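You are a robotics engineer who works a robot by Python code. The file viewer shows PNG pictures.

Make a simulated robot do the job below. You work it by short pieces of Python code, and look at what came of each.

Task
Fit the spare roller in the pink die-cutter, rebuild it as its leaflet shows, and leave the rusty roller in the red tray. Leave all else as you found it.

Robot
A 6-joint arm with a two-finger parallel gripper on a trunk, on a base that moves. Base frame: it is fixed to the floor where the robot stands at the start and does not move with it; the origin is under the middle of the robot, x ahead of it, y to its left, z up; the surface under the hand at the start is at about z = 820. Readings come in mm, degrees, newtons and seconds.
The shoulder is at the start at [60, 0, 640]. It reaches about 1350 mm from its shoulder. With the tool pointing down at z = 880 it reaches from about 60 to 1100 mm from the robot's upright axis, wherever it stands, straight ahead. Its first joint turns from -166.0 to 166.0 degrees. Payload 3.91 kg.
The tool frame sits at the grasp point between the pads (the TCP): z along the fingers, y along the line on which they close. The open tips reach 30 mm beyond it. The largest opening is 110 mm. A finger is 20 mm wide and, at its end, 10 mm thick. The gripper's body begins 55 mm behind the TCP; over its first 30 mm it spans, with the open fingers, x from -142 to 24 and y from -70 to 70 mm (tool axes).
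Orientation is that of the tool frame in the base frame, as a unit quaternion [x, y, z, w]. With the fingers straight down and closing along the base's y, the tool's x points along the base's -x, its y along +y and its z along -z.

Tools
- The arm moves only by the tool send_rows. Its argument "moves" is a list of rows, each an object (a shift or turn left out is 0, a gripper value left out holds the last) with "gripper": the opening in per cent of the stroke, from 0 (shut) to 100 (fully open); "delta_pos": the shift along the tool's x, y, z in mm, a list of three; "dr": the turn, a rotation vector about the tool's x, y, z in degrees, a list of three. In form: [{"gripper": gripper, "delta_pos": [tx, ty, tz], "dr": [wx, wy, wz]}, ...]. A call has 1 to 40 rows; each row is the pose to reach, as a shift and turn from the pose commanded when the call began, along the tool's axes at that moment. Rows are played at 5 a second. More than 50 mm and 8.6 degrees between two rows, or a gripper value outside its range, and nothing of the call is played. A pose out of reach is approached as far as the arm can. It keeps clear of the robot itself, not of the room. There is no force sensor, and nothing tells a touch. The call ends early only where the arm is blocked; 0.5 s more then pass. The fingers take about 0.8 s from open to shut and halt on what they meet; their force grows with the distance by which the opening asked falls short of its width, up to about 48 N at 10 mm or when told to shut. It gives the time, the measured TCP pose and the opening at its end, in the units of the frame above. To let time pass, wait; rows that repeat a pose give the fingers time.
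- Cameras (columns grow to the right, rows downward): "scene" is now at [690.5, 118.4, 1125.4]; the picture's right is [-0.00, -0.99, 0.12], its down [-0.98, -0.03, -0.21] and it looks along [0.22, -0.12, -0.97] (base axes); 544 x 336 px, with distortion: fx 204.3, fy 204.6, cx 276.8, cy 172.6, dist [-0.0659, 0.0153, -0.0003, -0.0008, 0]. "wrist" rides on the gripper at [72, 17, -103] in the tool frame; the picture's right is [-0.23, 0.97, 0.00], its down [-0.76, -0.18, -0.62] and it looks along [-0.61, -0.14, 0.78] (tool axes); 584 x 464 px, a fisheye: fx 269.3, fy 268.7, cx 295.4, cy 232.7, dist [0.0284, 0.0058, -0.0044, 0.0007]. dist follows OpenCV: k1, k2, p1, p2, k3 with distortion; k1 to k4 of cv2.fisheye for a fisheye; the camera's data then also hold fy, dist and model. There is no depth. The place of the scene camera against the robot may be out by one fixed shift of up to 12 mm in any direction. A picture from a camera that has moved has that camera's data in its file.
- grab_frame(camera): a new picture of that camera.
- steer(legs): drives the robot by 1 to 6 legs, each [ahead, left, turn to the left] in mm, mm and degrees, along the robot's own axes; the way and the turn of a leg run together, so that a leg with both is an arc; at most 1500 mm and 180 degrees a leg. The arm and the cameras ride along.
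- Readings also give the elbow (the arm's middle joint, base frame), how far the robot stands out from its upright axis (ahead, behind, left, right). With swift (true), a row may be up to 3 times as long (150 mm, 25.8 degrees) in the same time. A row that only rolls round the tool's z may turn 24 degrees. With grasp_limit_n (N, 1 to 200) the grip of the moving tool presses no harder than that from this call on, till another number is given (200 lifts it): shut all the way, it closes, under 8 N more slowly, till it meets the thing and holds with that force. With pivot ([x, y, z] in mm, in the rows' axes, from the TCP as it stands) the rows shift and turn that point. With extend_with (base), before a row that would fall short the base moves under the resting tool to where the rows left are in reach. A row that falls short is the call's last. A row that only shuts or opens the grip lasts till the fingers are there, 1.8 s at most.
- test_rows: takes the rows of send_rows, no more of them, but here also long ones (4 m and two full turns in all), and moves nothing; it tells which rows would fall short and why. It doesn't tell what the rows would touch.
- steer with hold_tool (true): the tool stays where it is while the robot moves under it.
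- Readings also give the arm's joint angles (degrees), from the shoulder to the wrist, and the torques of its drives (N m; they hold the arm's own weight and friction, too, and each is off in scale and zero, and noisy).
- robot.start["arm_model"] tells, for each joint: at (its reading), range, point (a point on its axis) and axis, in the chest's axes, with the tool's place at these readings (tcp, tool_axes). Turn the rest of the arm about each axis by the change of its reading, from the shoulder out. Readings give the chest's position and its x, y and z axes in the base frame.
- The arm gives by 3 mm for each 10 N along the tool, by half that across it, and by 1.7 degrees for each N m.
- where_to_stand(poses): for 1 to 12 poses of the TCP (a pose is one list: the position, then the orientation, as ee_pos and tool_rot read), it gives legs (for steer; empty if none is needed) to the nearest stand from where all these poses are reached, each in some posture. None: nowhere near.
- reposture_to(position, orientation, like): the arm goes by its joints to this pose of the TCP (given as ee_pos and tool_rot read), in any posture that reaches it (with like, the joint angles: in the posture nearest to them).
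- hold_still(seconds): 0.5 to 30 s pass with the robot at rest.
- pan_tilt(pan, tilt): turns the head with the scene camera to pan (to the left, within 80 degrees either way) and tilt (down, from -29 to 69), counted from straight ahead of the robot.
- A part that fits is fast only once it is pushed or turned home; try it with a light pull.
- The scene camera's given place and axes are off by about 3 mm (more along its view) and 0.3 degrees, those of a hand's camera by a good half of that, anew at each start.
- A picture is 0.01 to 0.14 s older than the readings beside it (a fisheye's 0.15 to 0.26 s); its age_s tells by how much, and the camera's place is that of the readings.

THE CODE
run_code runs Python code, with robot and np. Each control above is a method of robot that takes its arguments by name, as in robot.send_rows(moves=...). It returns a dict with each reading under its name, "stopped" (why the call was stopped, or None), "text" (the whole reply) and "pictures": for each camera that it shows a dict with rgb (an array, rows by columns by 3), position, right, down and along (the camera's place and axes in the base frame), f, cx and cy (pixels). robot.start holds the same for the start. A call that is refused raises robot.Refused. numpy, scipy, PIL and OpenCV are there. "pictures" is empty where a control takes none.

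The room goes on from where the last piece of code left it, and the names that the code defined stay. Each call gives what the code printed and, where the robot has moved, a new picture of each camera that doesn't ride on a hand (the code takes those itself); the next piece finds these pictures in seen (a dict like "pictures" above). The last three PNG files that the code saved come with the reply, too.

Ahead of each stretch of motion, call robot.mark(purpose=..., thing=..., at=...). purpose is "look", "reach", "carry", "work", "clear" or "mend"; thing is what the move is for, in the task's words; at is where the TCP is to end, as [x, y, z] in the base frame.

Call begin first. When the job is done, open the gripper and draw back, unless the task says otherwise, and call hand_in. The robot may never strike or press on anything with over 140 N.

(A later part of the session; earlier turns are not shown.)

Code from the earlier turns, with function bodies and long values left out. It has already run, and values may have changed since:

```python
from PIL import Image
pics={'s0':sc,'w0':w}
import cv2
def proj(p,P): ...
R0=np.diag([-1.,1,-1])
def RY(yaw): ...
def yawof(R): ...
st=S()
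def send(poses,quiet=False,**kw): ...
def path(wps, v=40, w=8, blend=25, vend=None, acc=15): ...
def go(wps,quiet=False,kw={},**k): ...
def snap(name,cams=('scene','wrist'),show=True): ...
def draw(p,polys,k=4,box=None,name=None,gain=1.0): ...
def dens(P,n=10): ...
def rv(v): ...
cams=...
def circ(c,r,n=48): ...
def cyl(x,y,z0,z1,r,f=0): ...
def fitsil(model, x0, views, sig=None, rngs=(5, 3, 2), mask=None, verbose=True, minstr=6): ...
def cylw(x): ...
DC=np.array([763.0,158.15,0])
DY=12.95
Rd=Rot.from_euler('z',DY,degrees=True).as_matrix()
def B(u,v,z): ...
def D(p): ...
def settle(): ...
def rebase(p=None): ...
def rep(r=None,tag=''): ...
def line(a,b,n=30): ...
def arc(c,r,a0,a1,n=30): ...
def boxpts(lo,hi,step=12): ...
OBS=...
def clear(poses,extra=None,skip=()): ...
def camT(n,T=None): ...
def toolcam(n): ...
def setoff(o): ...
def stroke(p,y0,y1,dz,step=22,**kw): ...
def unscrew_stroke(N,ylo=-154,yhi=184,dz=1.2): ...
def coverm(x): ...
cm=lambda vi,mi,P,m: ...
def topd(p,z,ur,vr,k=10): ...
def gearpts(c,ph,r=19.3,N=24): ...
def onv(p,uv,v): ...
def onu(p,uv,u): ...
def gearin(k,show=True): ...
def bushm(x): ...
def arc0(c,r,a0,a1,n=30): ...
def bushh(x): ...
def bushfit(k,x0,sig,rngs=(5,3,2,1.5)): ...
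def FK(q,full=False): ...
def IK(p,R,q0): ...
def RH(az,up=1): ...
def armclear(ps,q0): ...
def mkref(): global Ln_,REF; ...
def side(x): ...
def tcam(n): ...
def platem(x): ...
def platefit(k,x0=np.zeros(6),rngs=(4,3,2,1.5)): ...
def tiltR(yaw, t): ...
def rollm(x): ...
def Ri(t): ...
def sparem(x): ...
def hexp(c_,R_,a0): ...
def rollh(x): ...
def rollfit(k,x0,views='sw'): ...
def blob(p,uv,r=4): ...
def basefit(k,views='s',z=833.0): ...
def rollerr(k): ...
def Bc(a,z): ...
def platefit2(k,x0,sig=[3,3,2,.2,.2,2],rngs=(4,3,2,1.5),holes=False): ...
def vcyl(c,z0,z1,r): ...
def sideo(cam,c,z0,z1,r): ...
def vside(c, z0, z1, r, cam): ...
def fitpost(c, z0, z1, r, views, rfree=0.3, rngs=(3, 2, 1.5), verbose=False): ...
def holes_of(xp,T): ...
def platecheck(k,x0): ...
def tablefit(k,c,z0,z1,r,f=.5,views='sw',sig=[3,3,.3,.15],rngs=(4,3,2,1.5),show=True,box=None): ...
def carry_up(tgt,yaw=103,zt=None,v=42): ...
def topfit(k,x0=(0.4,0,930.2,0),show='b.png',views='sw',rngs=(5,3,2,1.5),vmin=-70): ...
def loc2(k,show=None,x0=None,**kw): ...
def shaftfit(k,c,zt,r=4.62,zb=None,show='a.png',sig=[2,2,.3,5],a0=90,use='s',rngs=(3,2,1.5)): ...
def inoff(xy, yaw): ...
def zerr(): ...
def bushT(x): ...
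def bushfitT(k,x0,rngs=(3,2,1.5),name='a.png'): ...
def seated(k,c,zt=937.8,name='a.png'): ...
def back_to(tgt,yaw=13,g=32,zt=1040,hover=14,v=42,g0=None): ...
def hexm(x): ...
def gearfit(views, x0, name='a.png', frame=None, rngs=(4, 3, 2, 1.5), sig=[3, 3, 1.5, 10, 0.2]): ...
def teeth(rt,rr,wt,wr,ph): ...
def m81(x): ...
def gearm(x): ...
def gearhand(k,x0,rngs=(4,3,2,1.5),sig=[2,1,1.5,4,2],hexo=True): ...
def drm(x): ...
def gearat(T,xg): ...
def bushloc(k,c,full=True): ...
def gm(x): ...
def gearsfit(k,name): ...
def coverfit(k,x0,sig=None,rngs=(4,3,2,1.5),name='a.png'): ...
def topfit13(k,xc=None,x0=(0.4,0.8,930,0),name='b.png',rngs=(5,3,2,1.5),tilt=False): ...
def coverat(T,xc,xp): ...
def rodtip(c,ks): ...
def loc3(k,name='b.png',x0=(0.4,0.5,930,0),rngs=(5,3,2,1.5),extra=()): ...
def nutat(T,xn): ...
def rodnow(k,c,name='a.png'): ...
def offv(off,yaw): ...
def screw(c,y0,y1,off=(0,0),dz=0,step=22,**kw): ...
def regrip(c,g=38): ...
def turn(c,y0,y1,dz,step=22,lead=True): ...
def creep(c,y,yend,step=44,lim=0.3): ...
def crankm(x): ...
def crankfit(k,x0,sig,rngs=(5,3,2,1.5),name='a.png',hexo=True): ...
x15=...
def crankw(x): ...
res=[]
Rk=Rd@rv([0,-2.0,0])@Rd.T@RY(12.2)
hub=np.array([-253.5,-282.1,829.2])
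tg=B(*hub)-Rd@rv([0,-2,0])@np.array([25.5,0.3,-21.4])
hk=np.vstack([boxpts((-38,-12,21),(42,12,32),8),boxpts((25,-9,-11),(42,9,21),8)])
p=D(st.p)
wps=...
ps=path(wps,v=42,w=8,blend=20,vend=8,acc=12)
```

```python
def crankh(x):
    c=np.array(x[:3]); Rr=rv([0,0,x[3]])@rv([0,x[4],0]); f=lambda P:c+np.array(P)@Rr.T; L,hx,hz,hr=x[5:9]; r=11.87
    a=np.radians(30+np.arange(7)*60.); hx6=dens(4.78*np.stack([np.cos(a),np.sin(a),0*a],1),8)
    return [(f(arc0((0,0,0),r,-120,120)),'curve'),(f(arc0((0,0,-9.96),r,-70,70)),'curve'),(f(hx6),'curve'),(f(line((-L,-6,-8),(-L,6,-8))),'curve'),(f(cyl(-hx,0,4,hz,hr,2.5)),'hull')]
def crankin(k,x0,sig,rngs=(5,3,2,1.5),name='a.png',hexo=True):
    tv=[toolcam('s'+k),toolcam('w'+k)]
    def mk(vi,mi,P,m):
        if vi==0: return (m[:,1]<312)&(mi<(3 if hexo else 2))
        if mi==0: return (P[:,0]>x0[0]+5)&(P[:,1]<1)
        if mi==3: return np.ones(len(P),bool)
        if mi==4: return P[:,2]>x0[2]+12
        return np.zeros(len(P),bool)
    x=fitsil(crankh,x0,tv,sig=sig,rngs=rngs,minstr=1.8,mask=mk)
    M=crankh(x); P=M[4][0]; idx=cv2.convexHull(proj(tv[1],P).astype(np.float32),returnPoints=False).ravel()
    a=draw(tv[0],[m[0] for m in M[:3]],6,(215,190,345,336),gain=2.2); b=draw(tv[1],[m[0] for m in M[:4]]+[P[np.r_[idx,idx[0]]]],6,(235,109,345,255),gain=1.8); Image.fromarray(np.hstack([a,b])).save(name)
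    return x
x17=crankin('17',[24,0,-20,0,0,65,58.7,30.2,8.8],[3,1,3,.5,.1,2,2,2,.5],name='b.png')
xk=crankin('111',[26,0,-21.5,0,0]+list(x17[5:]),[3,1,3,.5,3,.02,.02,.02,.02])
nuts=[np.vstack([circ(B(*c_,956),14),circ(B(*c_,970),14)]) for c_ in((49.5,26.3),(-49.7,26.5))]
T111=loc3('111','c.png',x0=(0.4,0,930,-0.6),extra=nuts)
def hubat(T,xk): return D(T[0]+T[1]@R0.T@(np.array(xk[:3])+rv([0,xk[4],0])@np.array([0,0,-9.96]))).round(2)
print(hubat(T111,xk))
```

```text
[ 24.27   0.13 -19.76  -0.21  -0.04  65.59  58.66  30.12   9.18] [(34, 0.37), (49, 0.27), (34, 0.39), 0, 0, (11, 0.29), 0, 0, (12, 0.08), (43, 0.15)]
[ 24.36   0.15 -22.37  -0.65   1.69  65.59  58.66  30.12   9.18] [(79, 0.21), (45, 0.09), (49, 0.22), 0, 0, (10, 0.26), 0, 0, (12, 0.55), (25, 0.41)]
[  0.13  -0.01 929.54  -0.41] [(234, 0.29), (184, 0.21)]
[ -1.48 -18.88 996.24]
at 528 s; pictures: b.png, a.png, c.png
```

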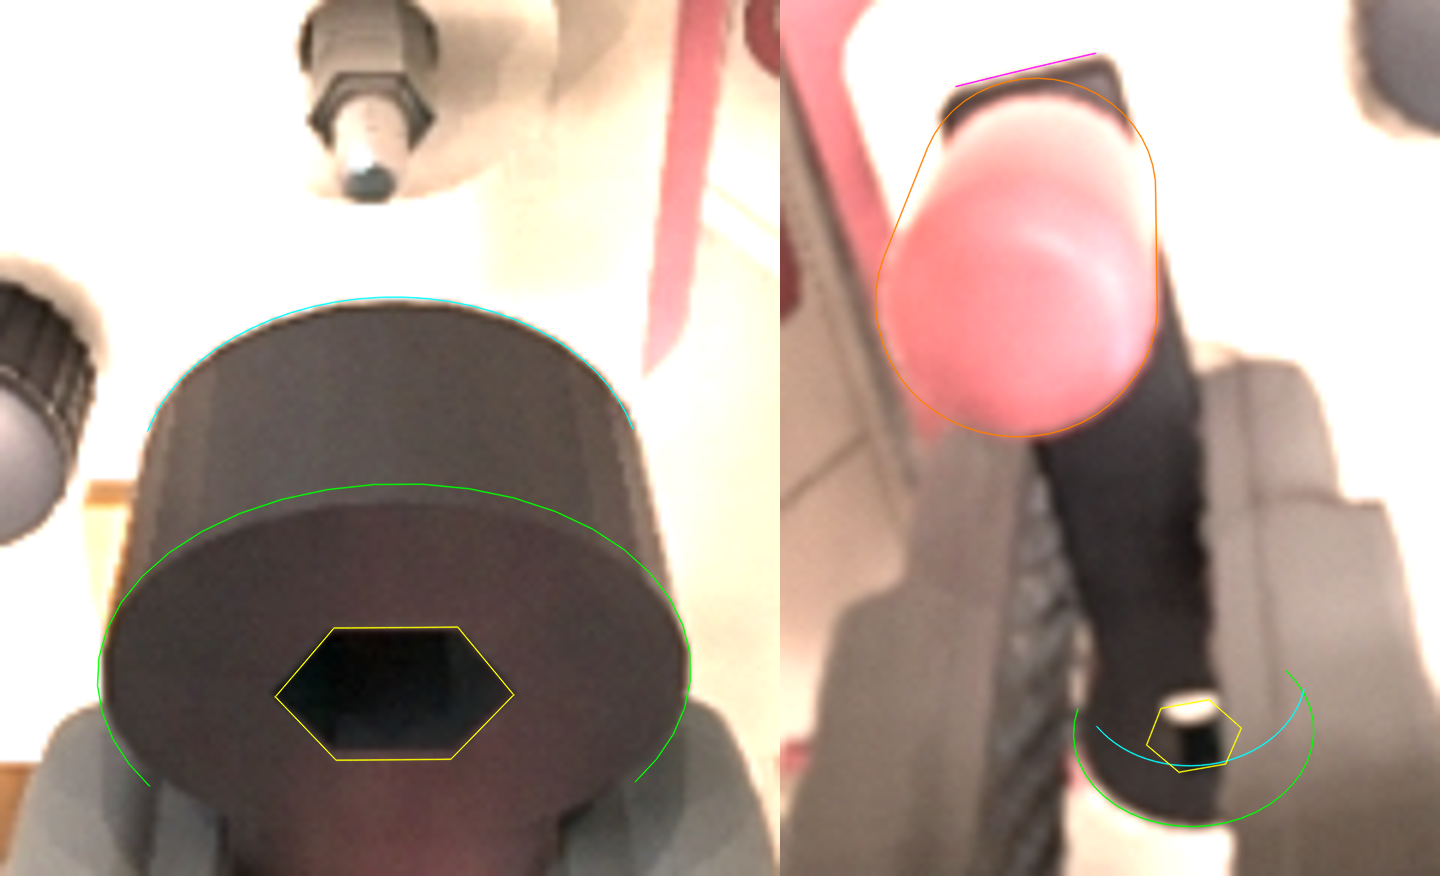

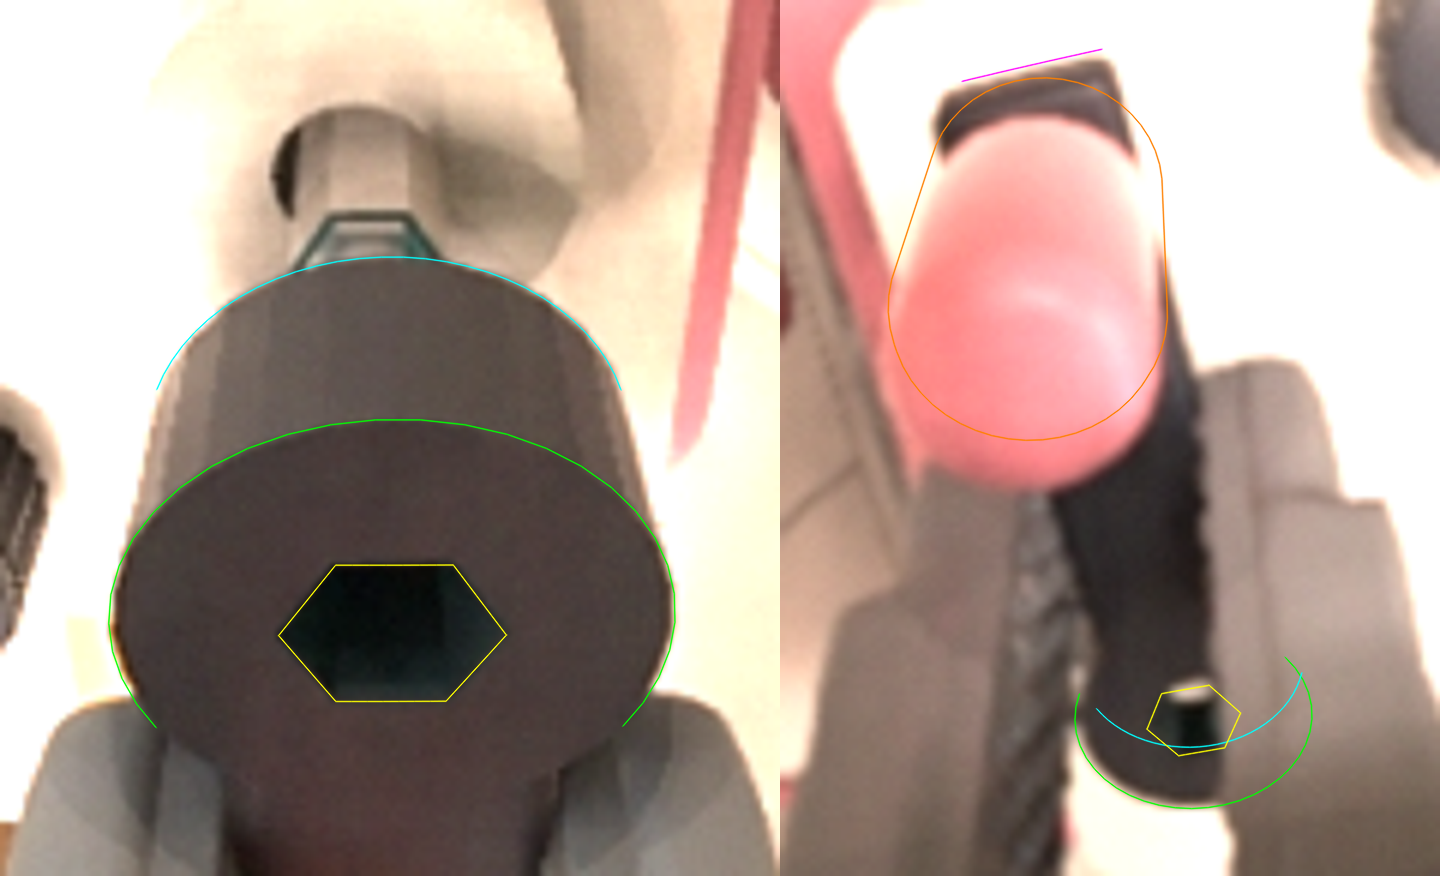

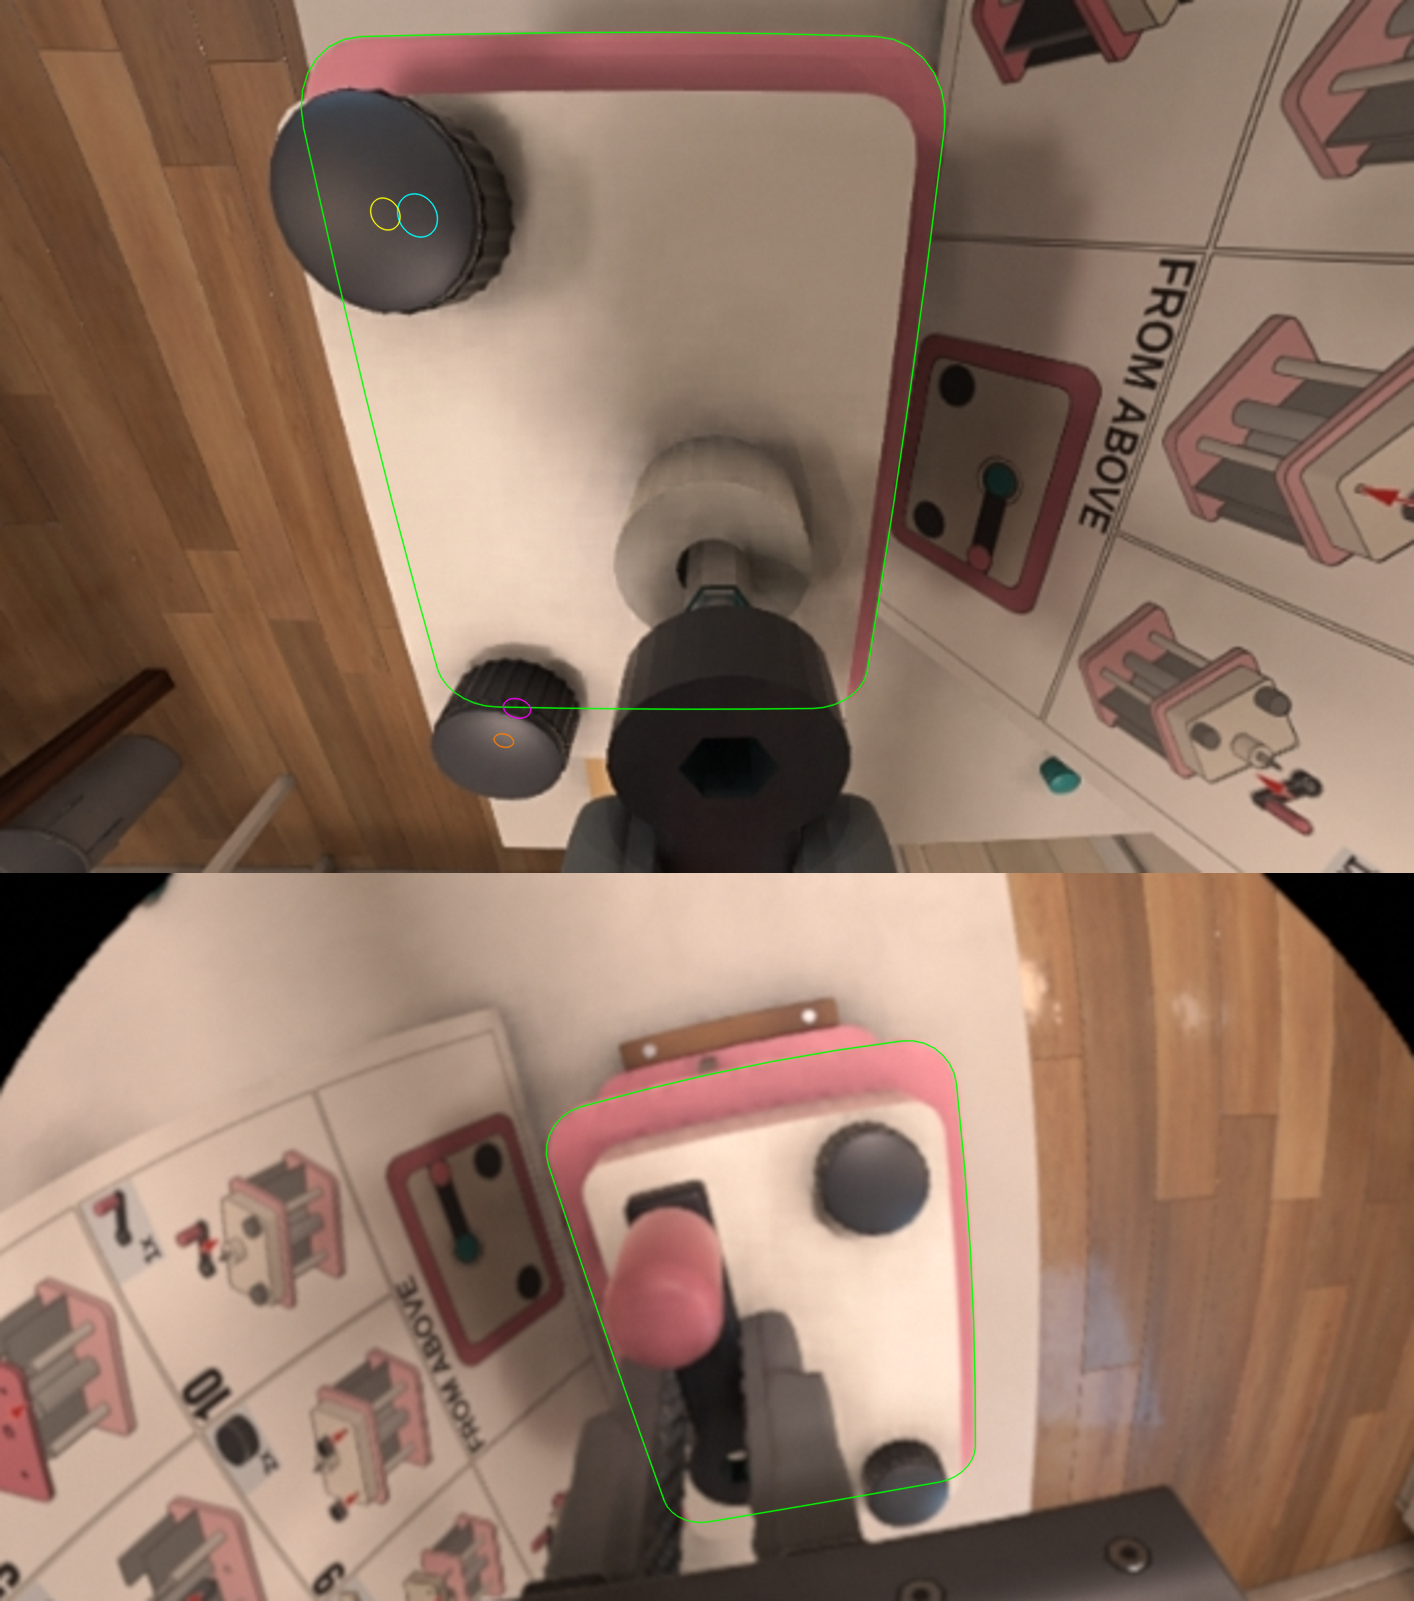

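```python
xt_=crankin('110',[25.4,0.4,-39,-1.1,-2.0,64.5,57,33,8.2],[3,1,3,.5,.02,2,3,4,.5],name='b.png',rngs=(8,5,3,2,1.5))
x15=crankin('15',[25,-1.8,-47.5,0,0]+list(xt_[5:]),[3,1,3,.5,3,.02,.02,.02,.02],name='c.png',hexo=False,rngs=(8,5,3,2,1.5))
xk=crankin('111',[24.4,0.15,-22.3,-.6,1]+list(xt_[5:]),[3,1,3,.5,3,.02,.02,.02,.02],rngs=(8,5,3,2,1.5))
print(hubat(T111,xk))
```

```text
[ 25.34   0.52 -39.12  -0.95  -2.    64.98  56.62  37.53   8.84] [(63, 0.23), (39, 0.2), (38, 0.34), 0, 0, (10, 0.21), 0, 0, (11, 0.08), (46, 0.18)]
[ 24.82  -1.88 -48.    -0.53  -4.89  64.98  56.62  37.53   8.83] [(61, 0.17), (32, 0.15), 0, 0, 0, (11, 0.12), 0, 0, (10, 0.15), (34, 0.21)]
[ 24.18   0.15 -22.63  -0.08   0.43  64.98  56.62  37.53   8.84] [(77, 0.23), (46, 0.22), (47, 0.36), 0, 0, (11, 0.09), 0, 0, (12, 0.24), (52, 0.44)]
[ -1.44 -18.88 995.97]
at 528 s; pictures: b.png, c.png, a.png
```

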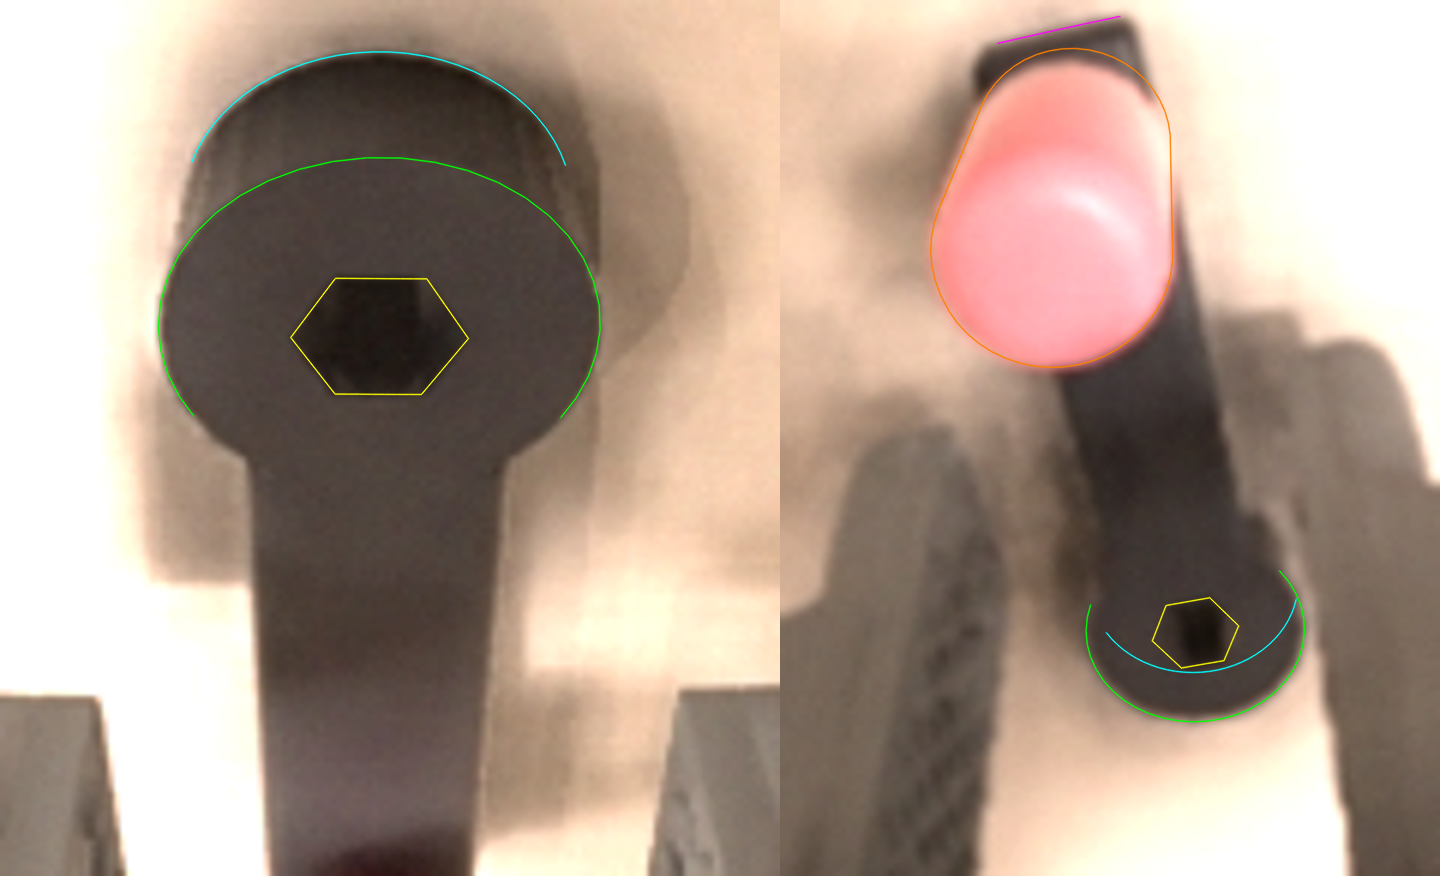

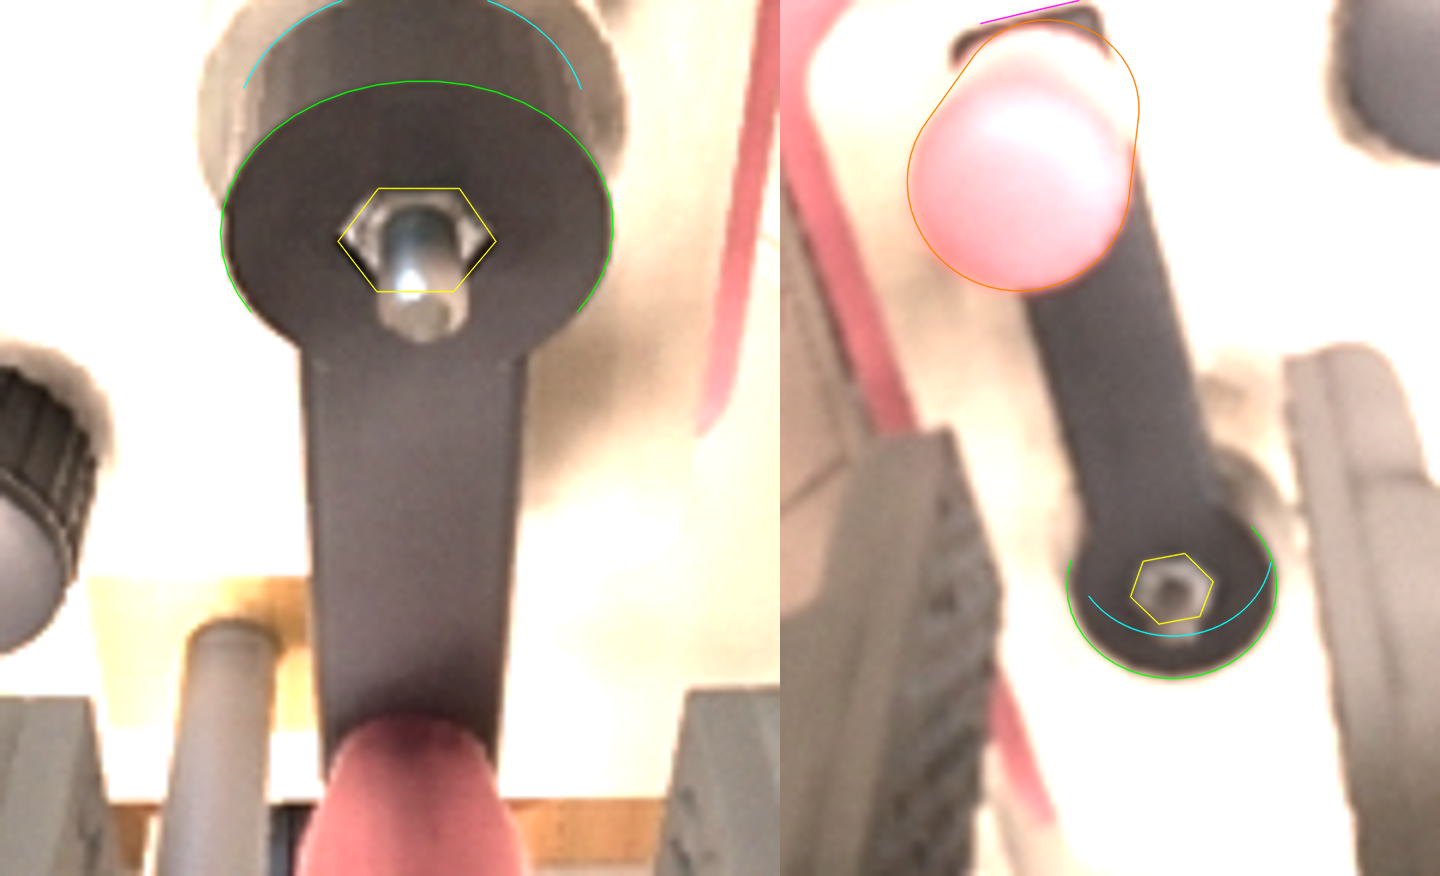

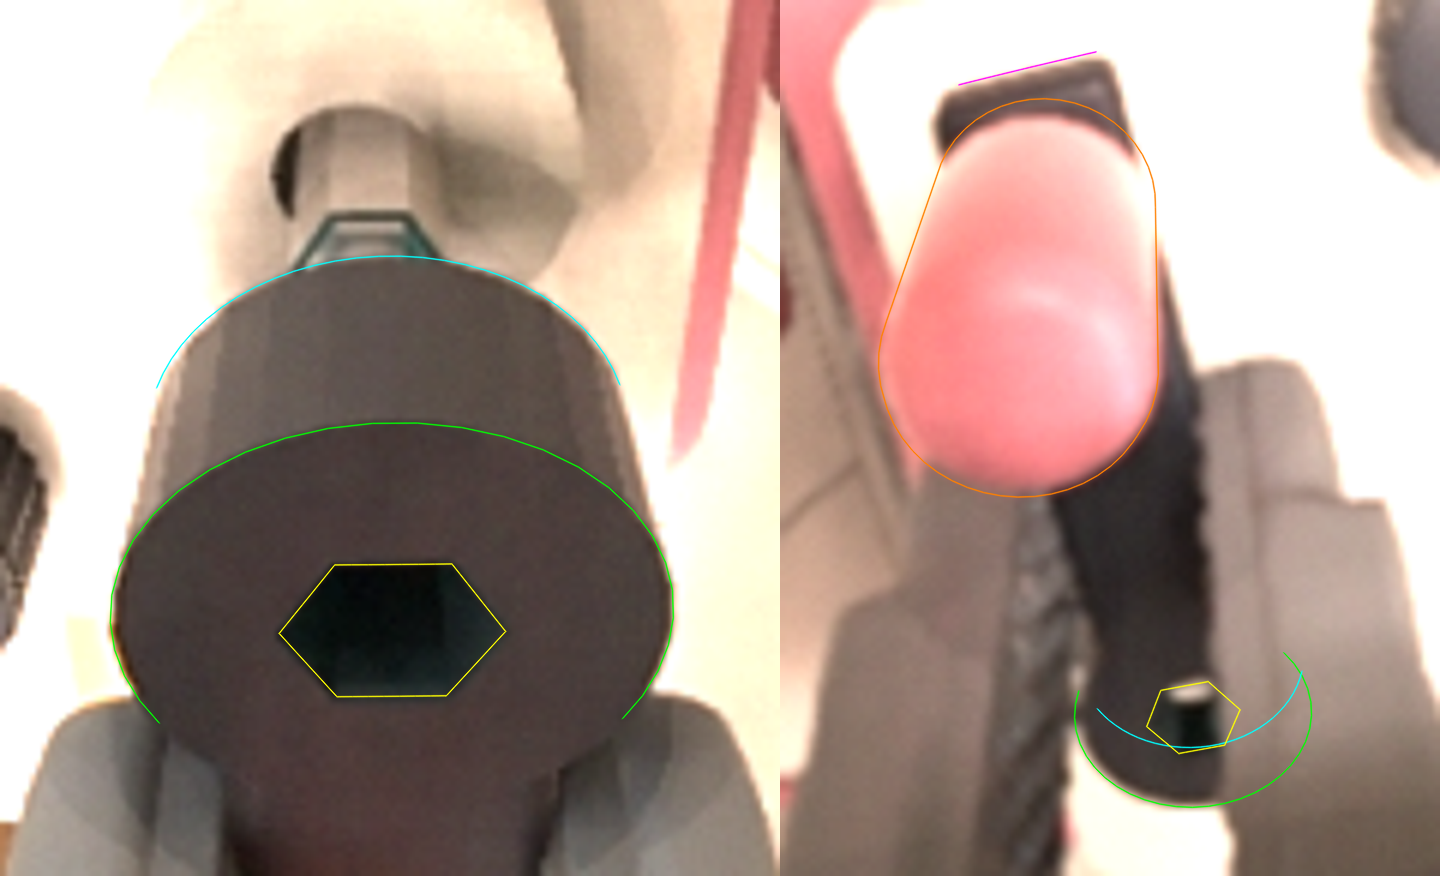

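```python
v=cams['s111']
def shm(x):
    c=B(x[0],x[1],984.3); a=x[2]
    vt=lambda an,z:arc(B(x[0],x[1],z),4.62,a+an,a+an,1)[0]
    return [(line(vt(-30,984.3),vt(30,984.3)),'curve'),(line(vt(30,984.3),vt(30,984.3)*.35+.65*vt(90,984.3)),'curve'),(line(vt(-30,984.3),vt(-30,984.3)*.35+.65*vt(-90,984.3)),'curve'),(line(vt(30,976),vt(30,983)),'curve'),(line(vt(-30,976),vt(-30,983)),'curve')]
xs=fitsil(shm,[0,-17.8,0.5],[v],sig=[2,2,3],rngs=(2.5,1.5,1.2),minstr=1.2)
def bossm(x): return [(arc(B(x[0],x[1],956.4),x[2],-50,50),'curve'),(arc(B(x[0],x[1],974.6),x[2],-110,110),'curve'),(arc(B(x[0],x[1],974.6),5.15,-20,110),'curve')]
xo=fitsil(bossm,[0,-17.5,13.6],[v],sig=[2,2,1],rngs=(4,3,1.5),minstr=1.2)
draw(v,[m[0] for m in shm(xs)]+[m[0] for m in bossm(xo)]+[hexp(B(xs[0],xs[1],985.2),3.8,xs[2]+90)],13,(230,160,325,250),'a.png',gain=1.3)
print('hub',hubat(T111,xk),'angle',yawof(T111[1])-DY+xk[3])
```

```text
[  0.25 -18.03   0.24] [(7, 0.16), (4, 0.15), (4, 0.2), (6, 0.09), (6, 0.09)]
[ -0.15 -17.14  14.73] [(24, 0.33), (64, 0.16), (14, 0.52)]
hub [ -1.44 -18.88 995.97] angle -0.055933408279685376
at 528 s; pictures: a.png
```

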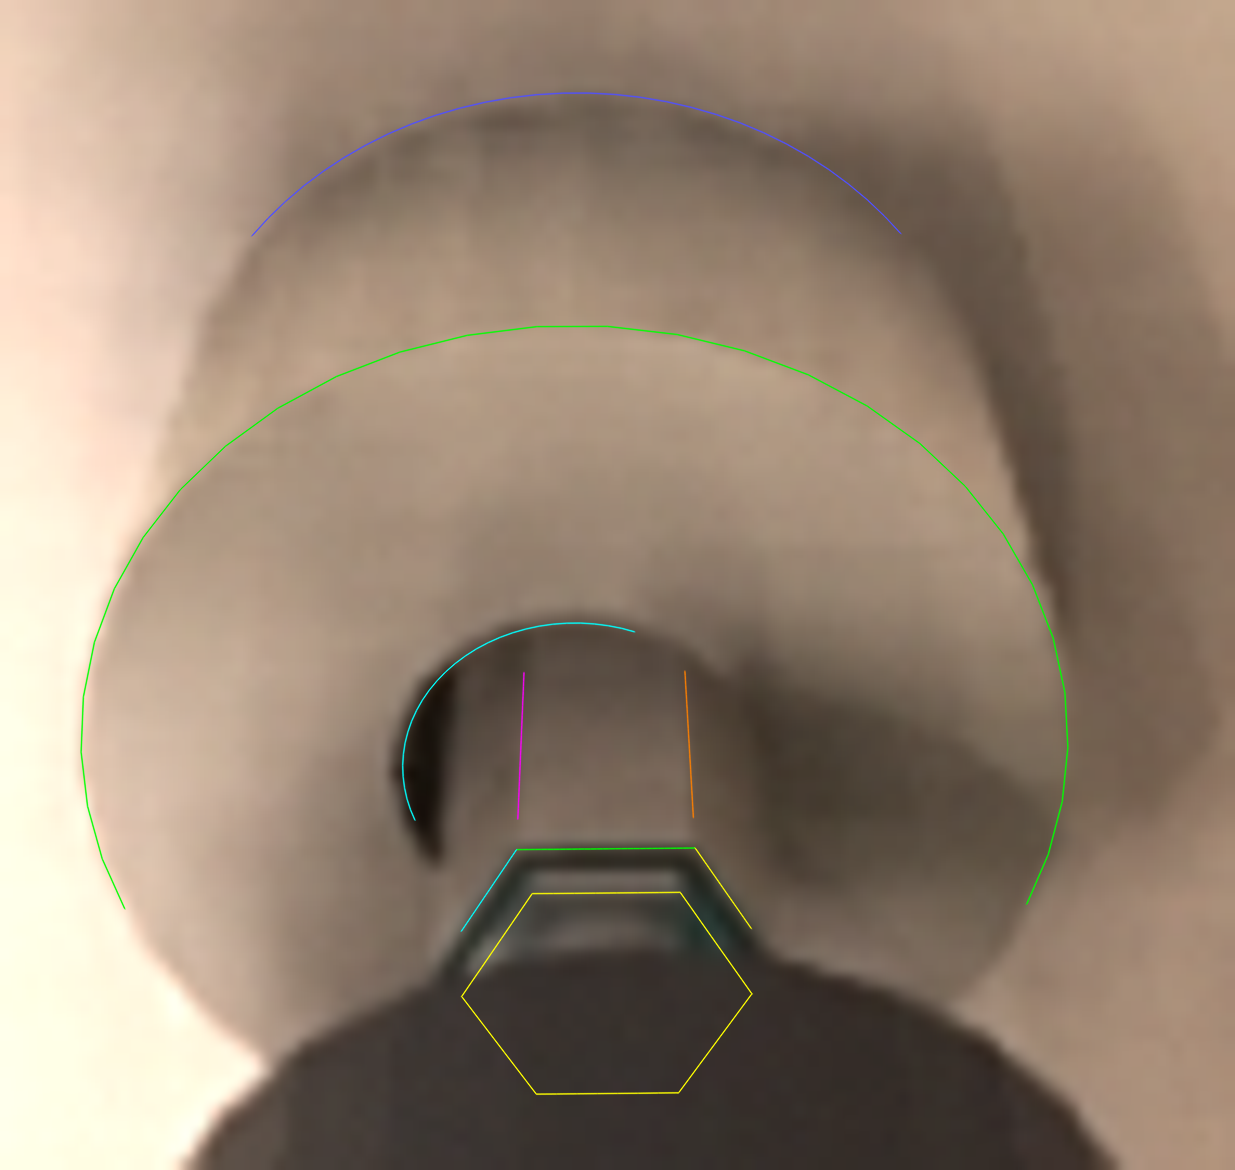

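```python
robot.mark(purpose='work',thing='crank',at=list(B(-24,-18.2,1007)))
rebase(T111[0]); p=st.p+Rd@np.array([1.6,0.8,0])
send([(p+[0,0,-z],st.R,0) for z in(1.5,4,7,9)])
settle(); rep(); snap('112',show=False); T112=loc3('112',None,x0=(0.4,0,930,-0.4),extra=nuts)
xk=crankin('112',xk,[3,1,3,.5,3,.02,.02,.02,.02],rngs=(3,2,1.5),hexo=False)
print('hub',hubat(T112,xk))
xo2=fitsil(lambda x:bossm(np.r_[x,14.73])[:2],[0,-17.2],[cams['s112']],sig=[2,2],rngs=(3,2,1.5),minstr=1.2,mask=lambda vi,mi,P,m:((P-DC)@Rd)[:,0]>7)
xo1=fitsil(lambda x:bossm(np.r_[x,14.73])[:2],[0,-17.2],[cams['s111']],sig=[2,2],rngs=(3,2,1.5),minstr=1.2,mask=lambda vi,mi,P,m:((P-DC)@Rd)[:,0]>7)
print('shaft',xs[:2]+xo2-xo1)
```

```text
t 529.2 uvz [ -23.   -16.5 1018.3] err [ 1.   1.7 -1.3] pure [-1.3  0.7  0.5] yaw 13.0 rerr [ 0.    0.   -0.03] open 14.8 q [-11.3, 9.5, 0.0, 84.2, 0.0, 86.0, -1.7] tq [-2.33, -34.37, -0.48, -20.6, -0.08, -0.2, -0.04] 
 t 529.7 uvz [ -23.1  -16.5 1018.4] err [ 0.9  1.7 -1.2] pure [-1.4  0.7  0.6] yaw 13.0 rerr [ 0.    0.   -0.03] open 14.8 q [-11.3, 9.5, 0.0, 84.2, 0.0, 86.0, -1.7] tq [-0.81, -33.19, -0.4, -21.65, -0.08, -0.05, 0.0] 
[  0.18   0.51 929.07  -0.33] [(181, 0.17), (192, 0.32)]
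[ 24.19   0.14 -22.69  -0.19   0.16  64.98  56.63  37.52   8.84] [(77, 0.19), (44, 0.32), 0, 0, 0, (11, 0.1), 0, 0, (12, 0.29), (50, 0.3)]
hub [  1.3  -16.86 986.88]
[ -0.06 -17.12] [(29, 0.26), (41, 0.14)]
[ -0.19 -17.13] [(25, 0.24), (36, 0.19)]
shaft [  0.37350105 -18.02555517]
at 530 s; pictures: scene, a.png
```

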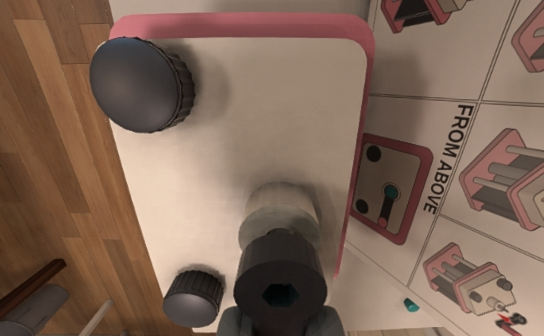

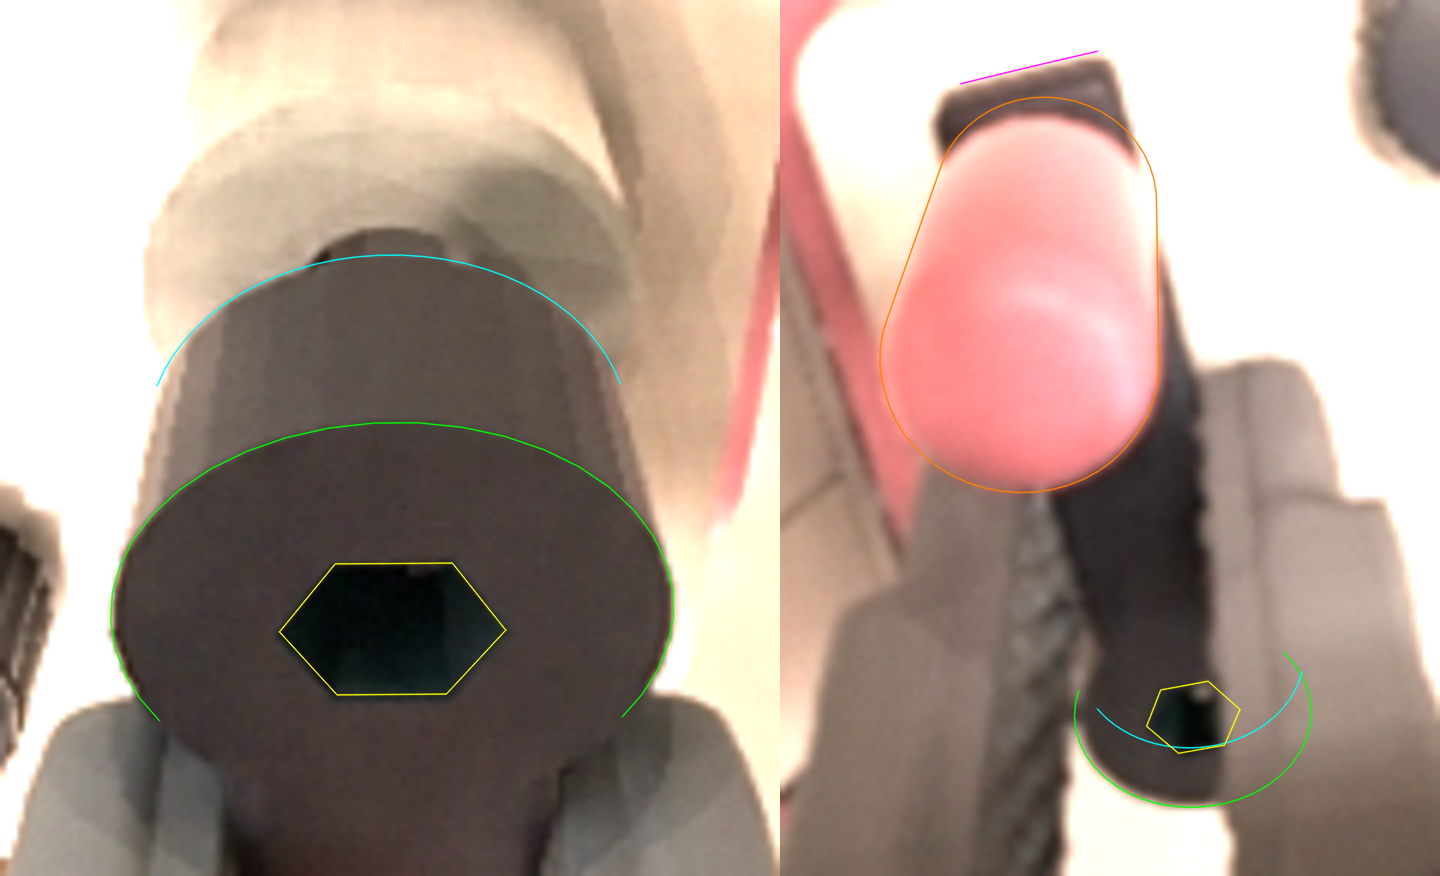

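```python
import inspect
print(D(st.p),D(T112[0]),hubat(T112,xk),xk)
```

```text
[ -23.95  -18.24 1019.56] [ -22.86  -17.01 1019.53] [  1.3  -16.86 986.88] [ 24.19431636   0.13993734 -22.68791989  -0.18751857   0.16470472  64.97551024  56.62701164  37.52393165   8.83587663]
at 530 s; pictures: none, as the robot has not moved
```

```python
rebase(T112[0])
dzr=T112[0][2]-pics['s112']['tcp'][0][2]
tgt=st.p+Rd@np.array([-0.8,-1.0,-1.2])
robot.mark(purpose='work',thing='crank',at=[float(x) for x in tgt-[0,0,11]])
go([(tgt,None,None)],v=2,acc=2)
settle(); rep()
snap('113',show=False)
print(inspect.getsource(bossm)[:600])
try: print(type(nuts),len(nuts))
except Exception as e: print(e)
T113=loc3('113',x0=(0.4,0,930,-0.4),extra=nuts)
print(D(T113[0]),hubat(T113,xk))
```

```text
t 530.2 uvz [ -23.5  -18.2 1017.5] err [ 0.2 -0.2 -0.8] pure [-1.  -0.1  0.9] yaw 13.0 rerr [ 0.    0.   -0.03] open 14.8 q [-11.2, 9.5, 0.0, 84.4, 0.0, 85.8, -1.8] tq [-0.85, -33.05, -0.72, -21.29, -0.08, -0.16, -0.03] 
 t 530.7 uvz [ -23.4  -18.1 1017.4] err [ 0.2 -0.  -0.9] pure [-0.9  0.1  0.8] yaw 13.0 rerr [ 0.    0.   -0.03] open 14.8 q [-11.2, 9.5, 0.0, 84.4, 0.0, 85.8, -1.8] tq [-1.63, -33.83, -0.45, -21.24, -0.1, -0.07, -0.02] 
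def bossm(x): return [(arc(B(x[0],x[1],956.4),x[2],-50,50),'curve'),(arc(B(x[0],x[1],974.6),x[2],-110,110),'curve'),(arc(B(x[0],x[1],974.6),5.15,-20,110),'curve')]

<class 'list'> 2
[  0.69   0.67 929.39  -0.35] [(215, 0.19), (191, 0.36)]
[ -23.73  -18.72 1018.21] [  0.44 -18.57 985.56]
at 531 s; pictures: scene, b.png
```

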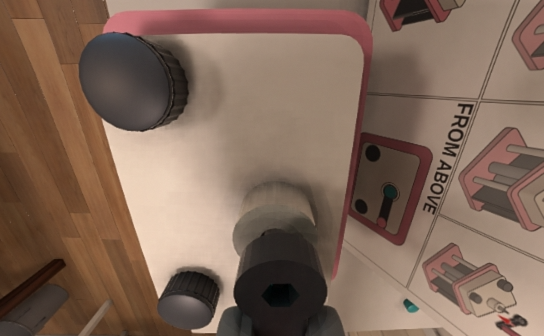

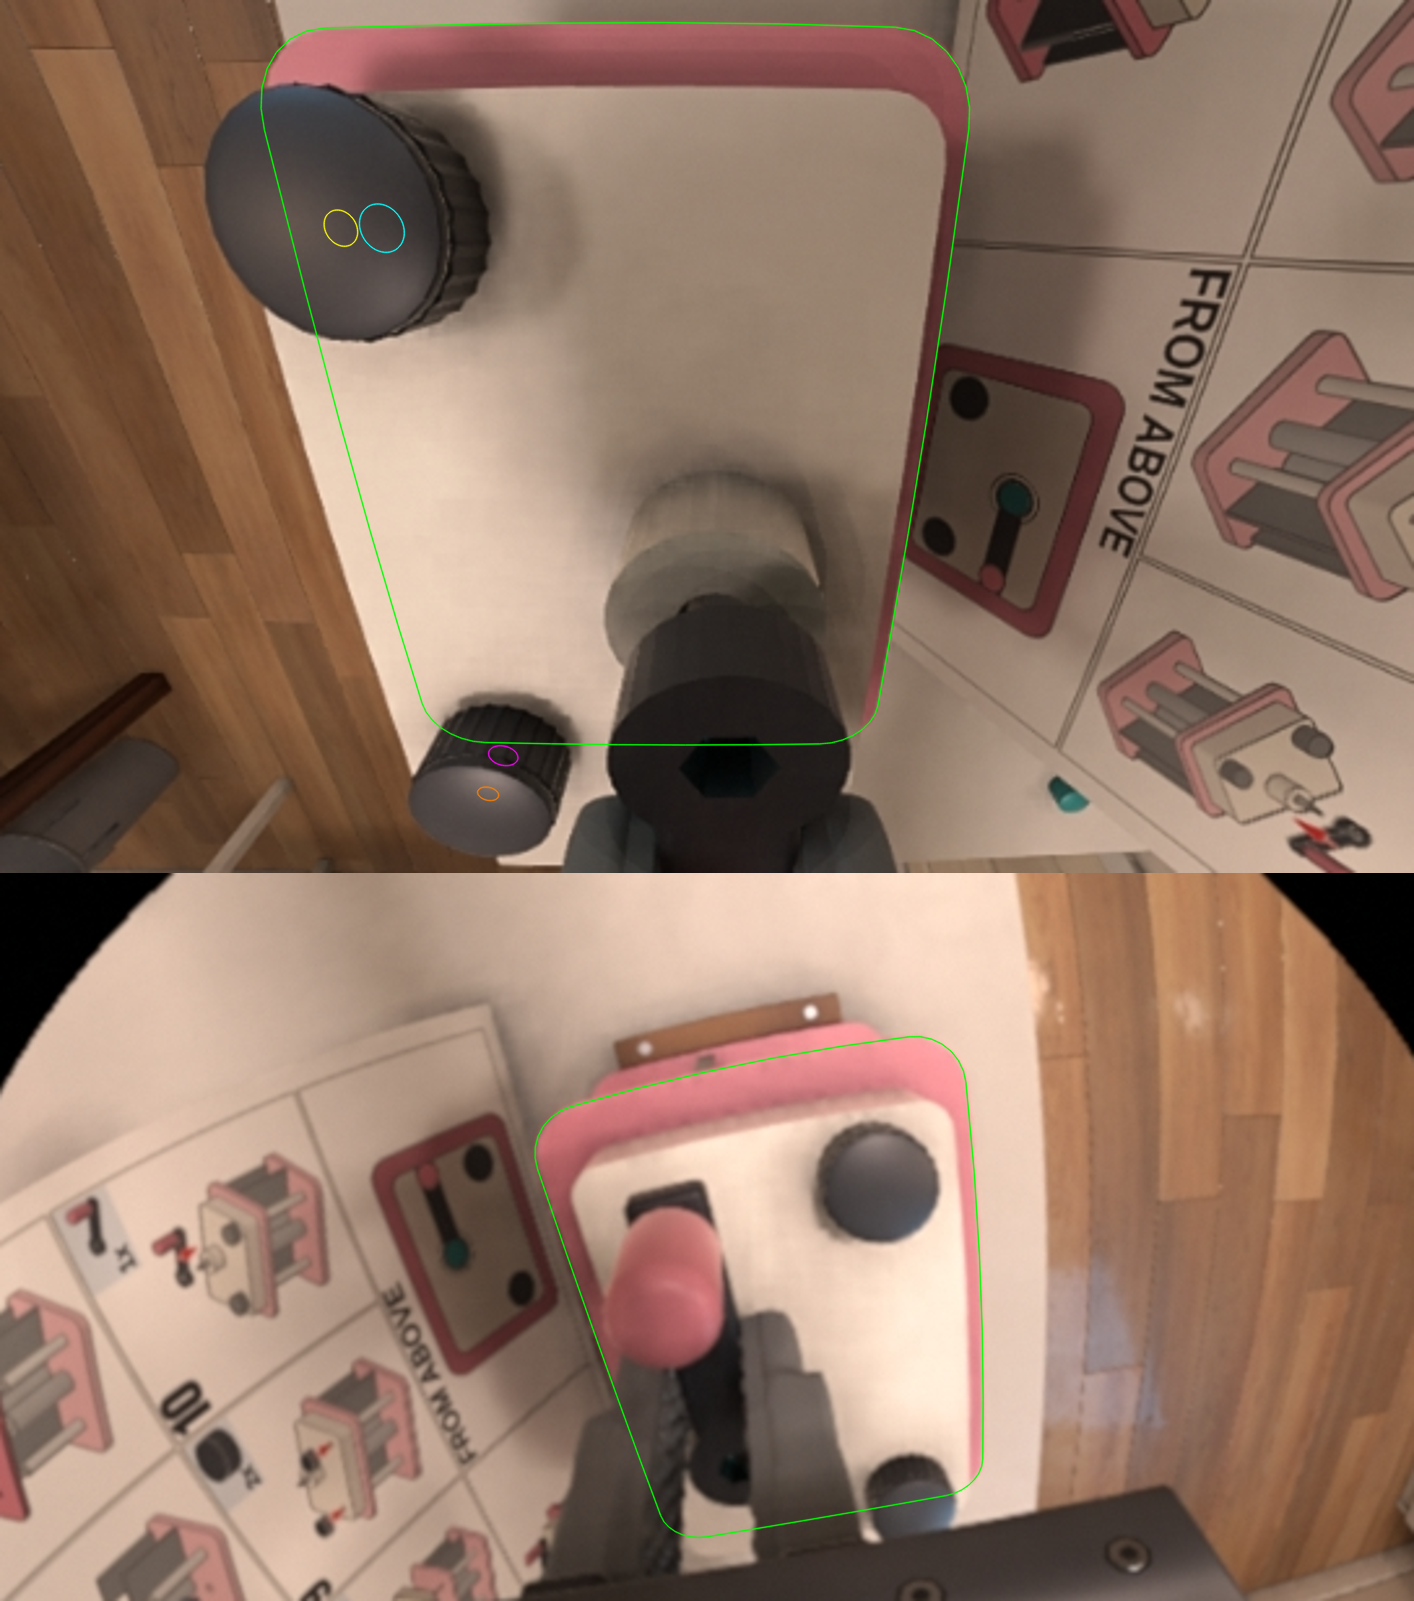

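```python
rebase(T113[0])
dzr=T113[0][2]-pics['s113']['tcp'][0][2]
go([(st.p+Rd@np.array([0,0.3,-5]),None,None)],v=2,acc=2)
e=zerr()+dzr; tq=st.r['joint torques'][3]; print('e',e,'tq',tq)
if e<2.2 and tq<-19.5:
    go([(st.p+Rd@np.array([0,0,-6.8]),None,None)],v=3,acc=3)
    print('e',zerr()+dzr,st.r['joint torques'][3])
settle(); rep()
snap('114',show=False)
T114=loc3('114',x0=(0.4,0,930,-0.4),extra=nuts)
xk2=crankin('114',xk,[3,1,3,.5,3,.02,.02,.02,.02],hexo=False)
print(D(T114[0]),hubat(T114,xk),hubat(T114,xk2),xk2)
```

```text
t 531.6 uvz [ -23.6  -18.  1012.7] err [ 0.1  0.4 -0.5] pure [-1.1 -0.1  1.1] yaw 13.0 rerr [ 0.    0.   -0.03] open 14.8 q [-11.2, 9.5, 0.0, 85.0, 0.0, 85.3, -1.8] tq [-1.71, -34.5, 0.15, -20.93, -0.03, -0.12, 0.06] 
e 0.3000000000000682 tq -20.93
 t 532.5 uvz [ -23.4  -18.2 1006.9] err [0.4 0.2 0.5] pure [-0.9 -0.3  2.1] yaw 13.0 rerr [ 0.    0.   -0.03] open 14.8 q [-11.2, 9.5, 0.0, 85.6, 0.0, 84.6, -1.8] tq [-1.94, -33.21, -0.11, -20.55, -0.08, -0.28, 0.04] 
e 1.2999999999999545 -20.55
 t 533.0 uvz [ -23.4  -18.1 1006.9] err [0.4 0.3 0.5] pure [-0.8 -0.2  2.1] yaw 13.0 rerr [-0.11 -0.01 -0.03] open 14.8 q [-11.3, 9.5, 0.0, 85.6, -0.1, 84.6, -1.7] tq [-1.46, -32.55, -0.7, -20.55, 0.01, -0.14, 0.04] 
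[  0.23  -0.19 929.75  -0.59] [(33, 0.18), (194, 0.19)]
[ 24.14   0.1  -22.72  -0.25   0.2   64.97  56.63  37.52   8.84] [(81, 0.27), (45, 0.25), 0, 0, 0, (11, 0.11), 0, 0, (12, 0.38), (53, 0.28)]
[ -23.17  -17.89 1007.35] [  0.99 -17.8  974.7 ] [  0.93 -17.84 974.66] [ 24.13927878   0.10325108 -22.72154347  -0.24567149   0.19662947  64.97189845  56.63194773  37.52202883   8.83913378]
at 533 s; pictures: scene, b.png, a.png
```

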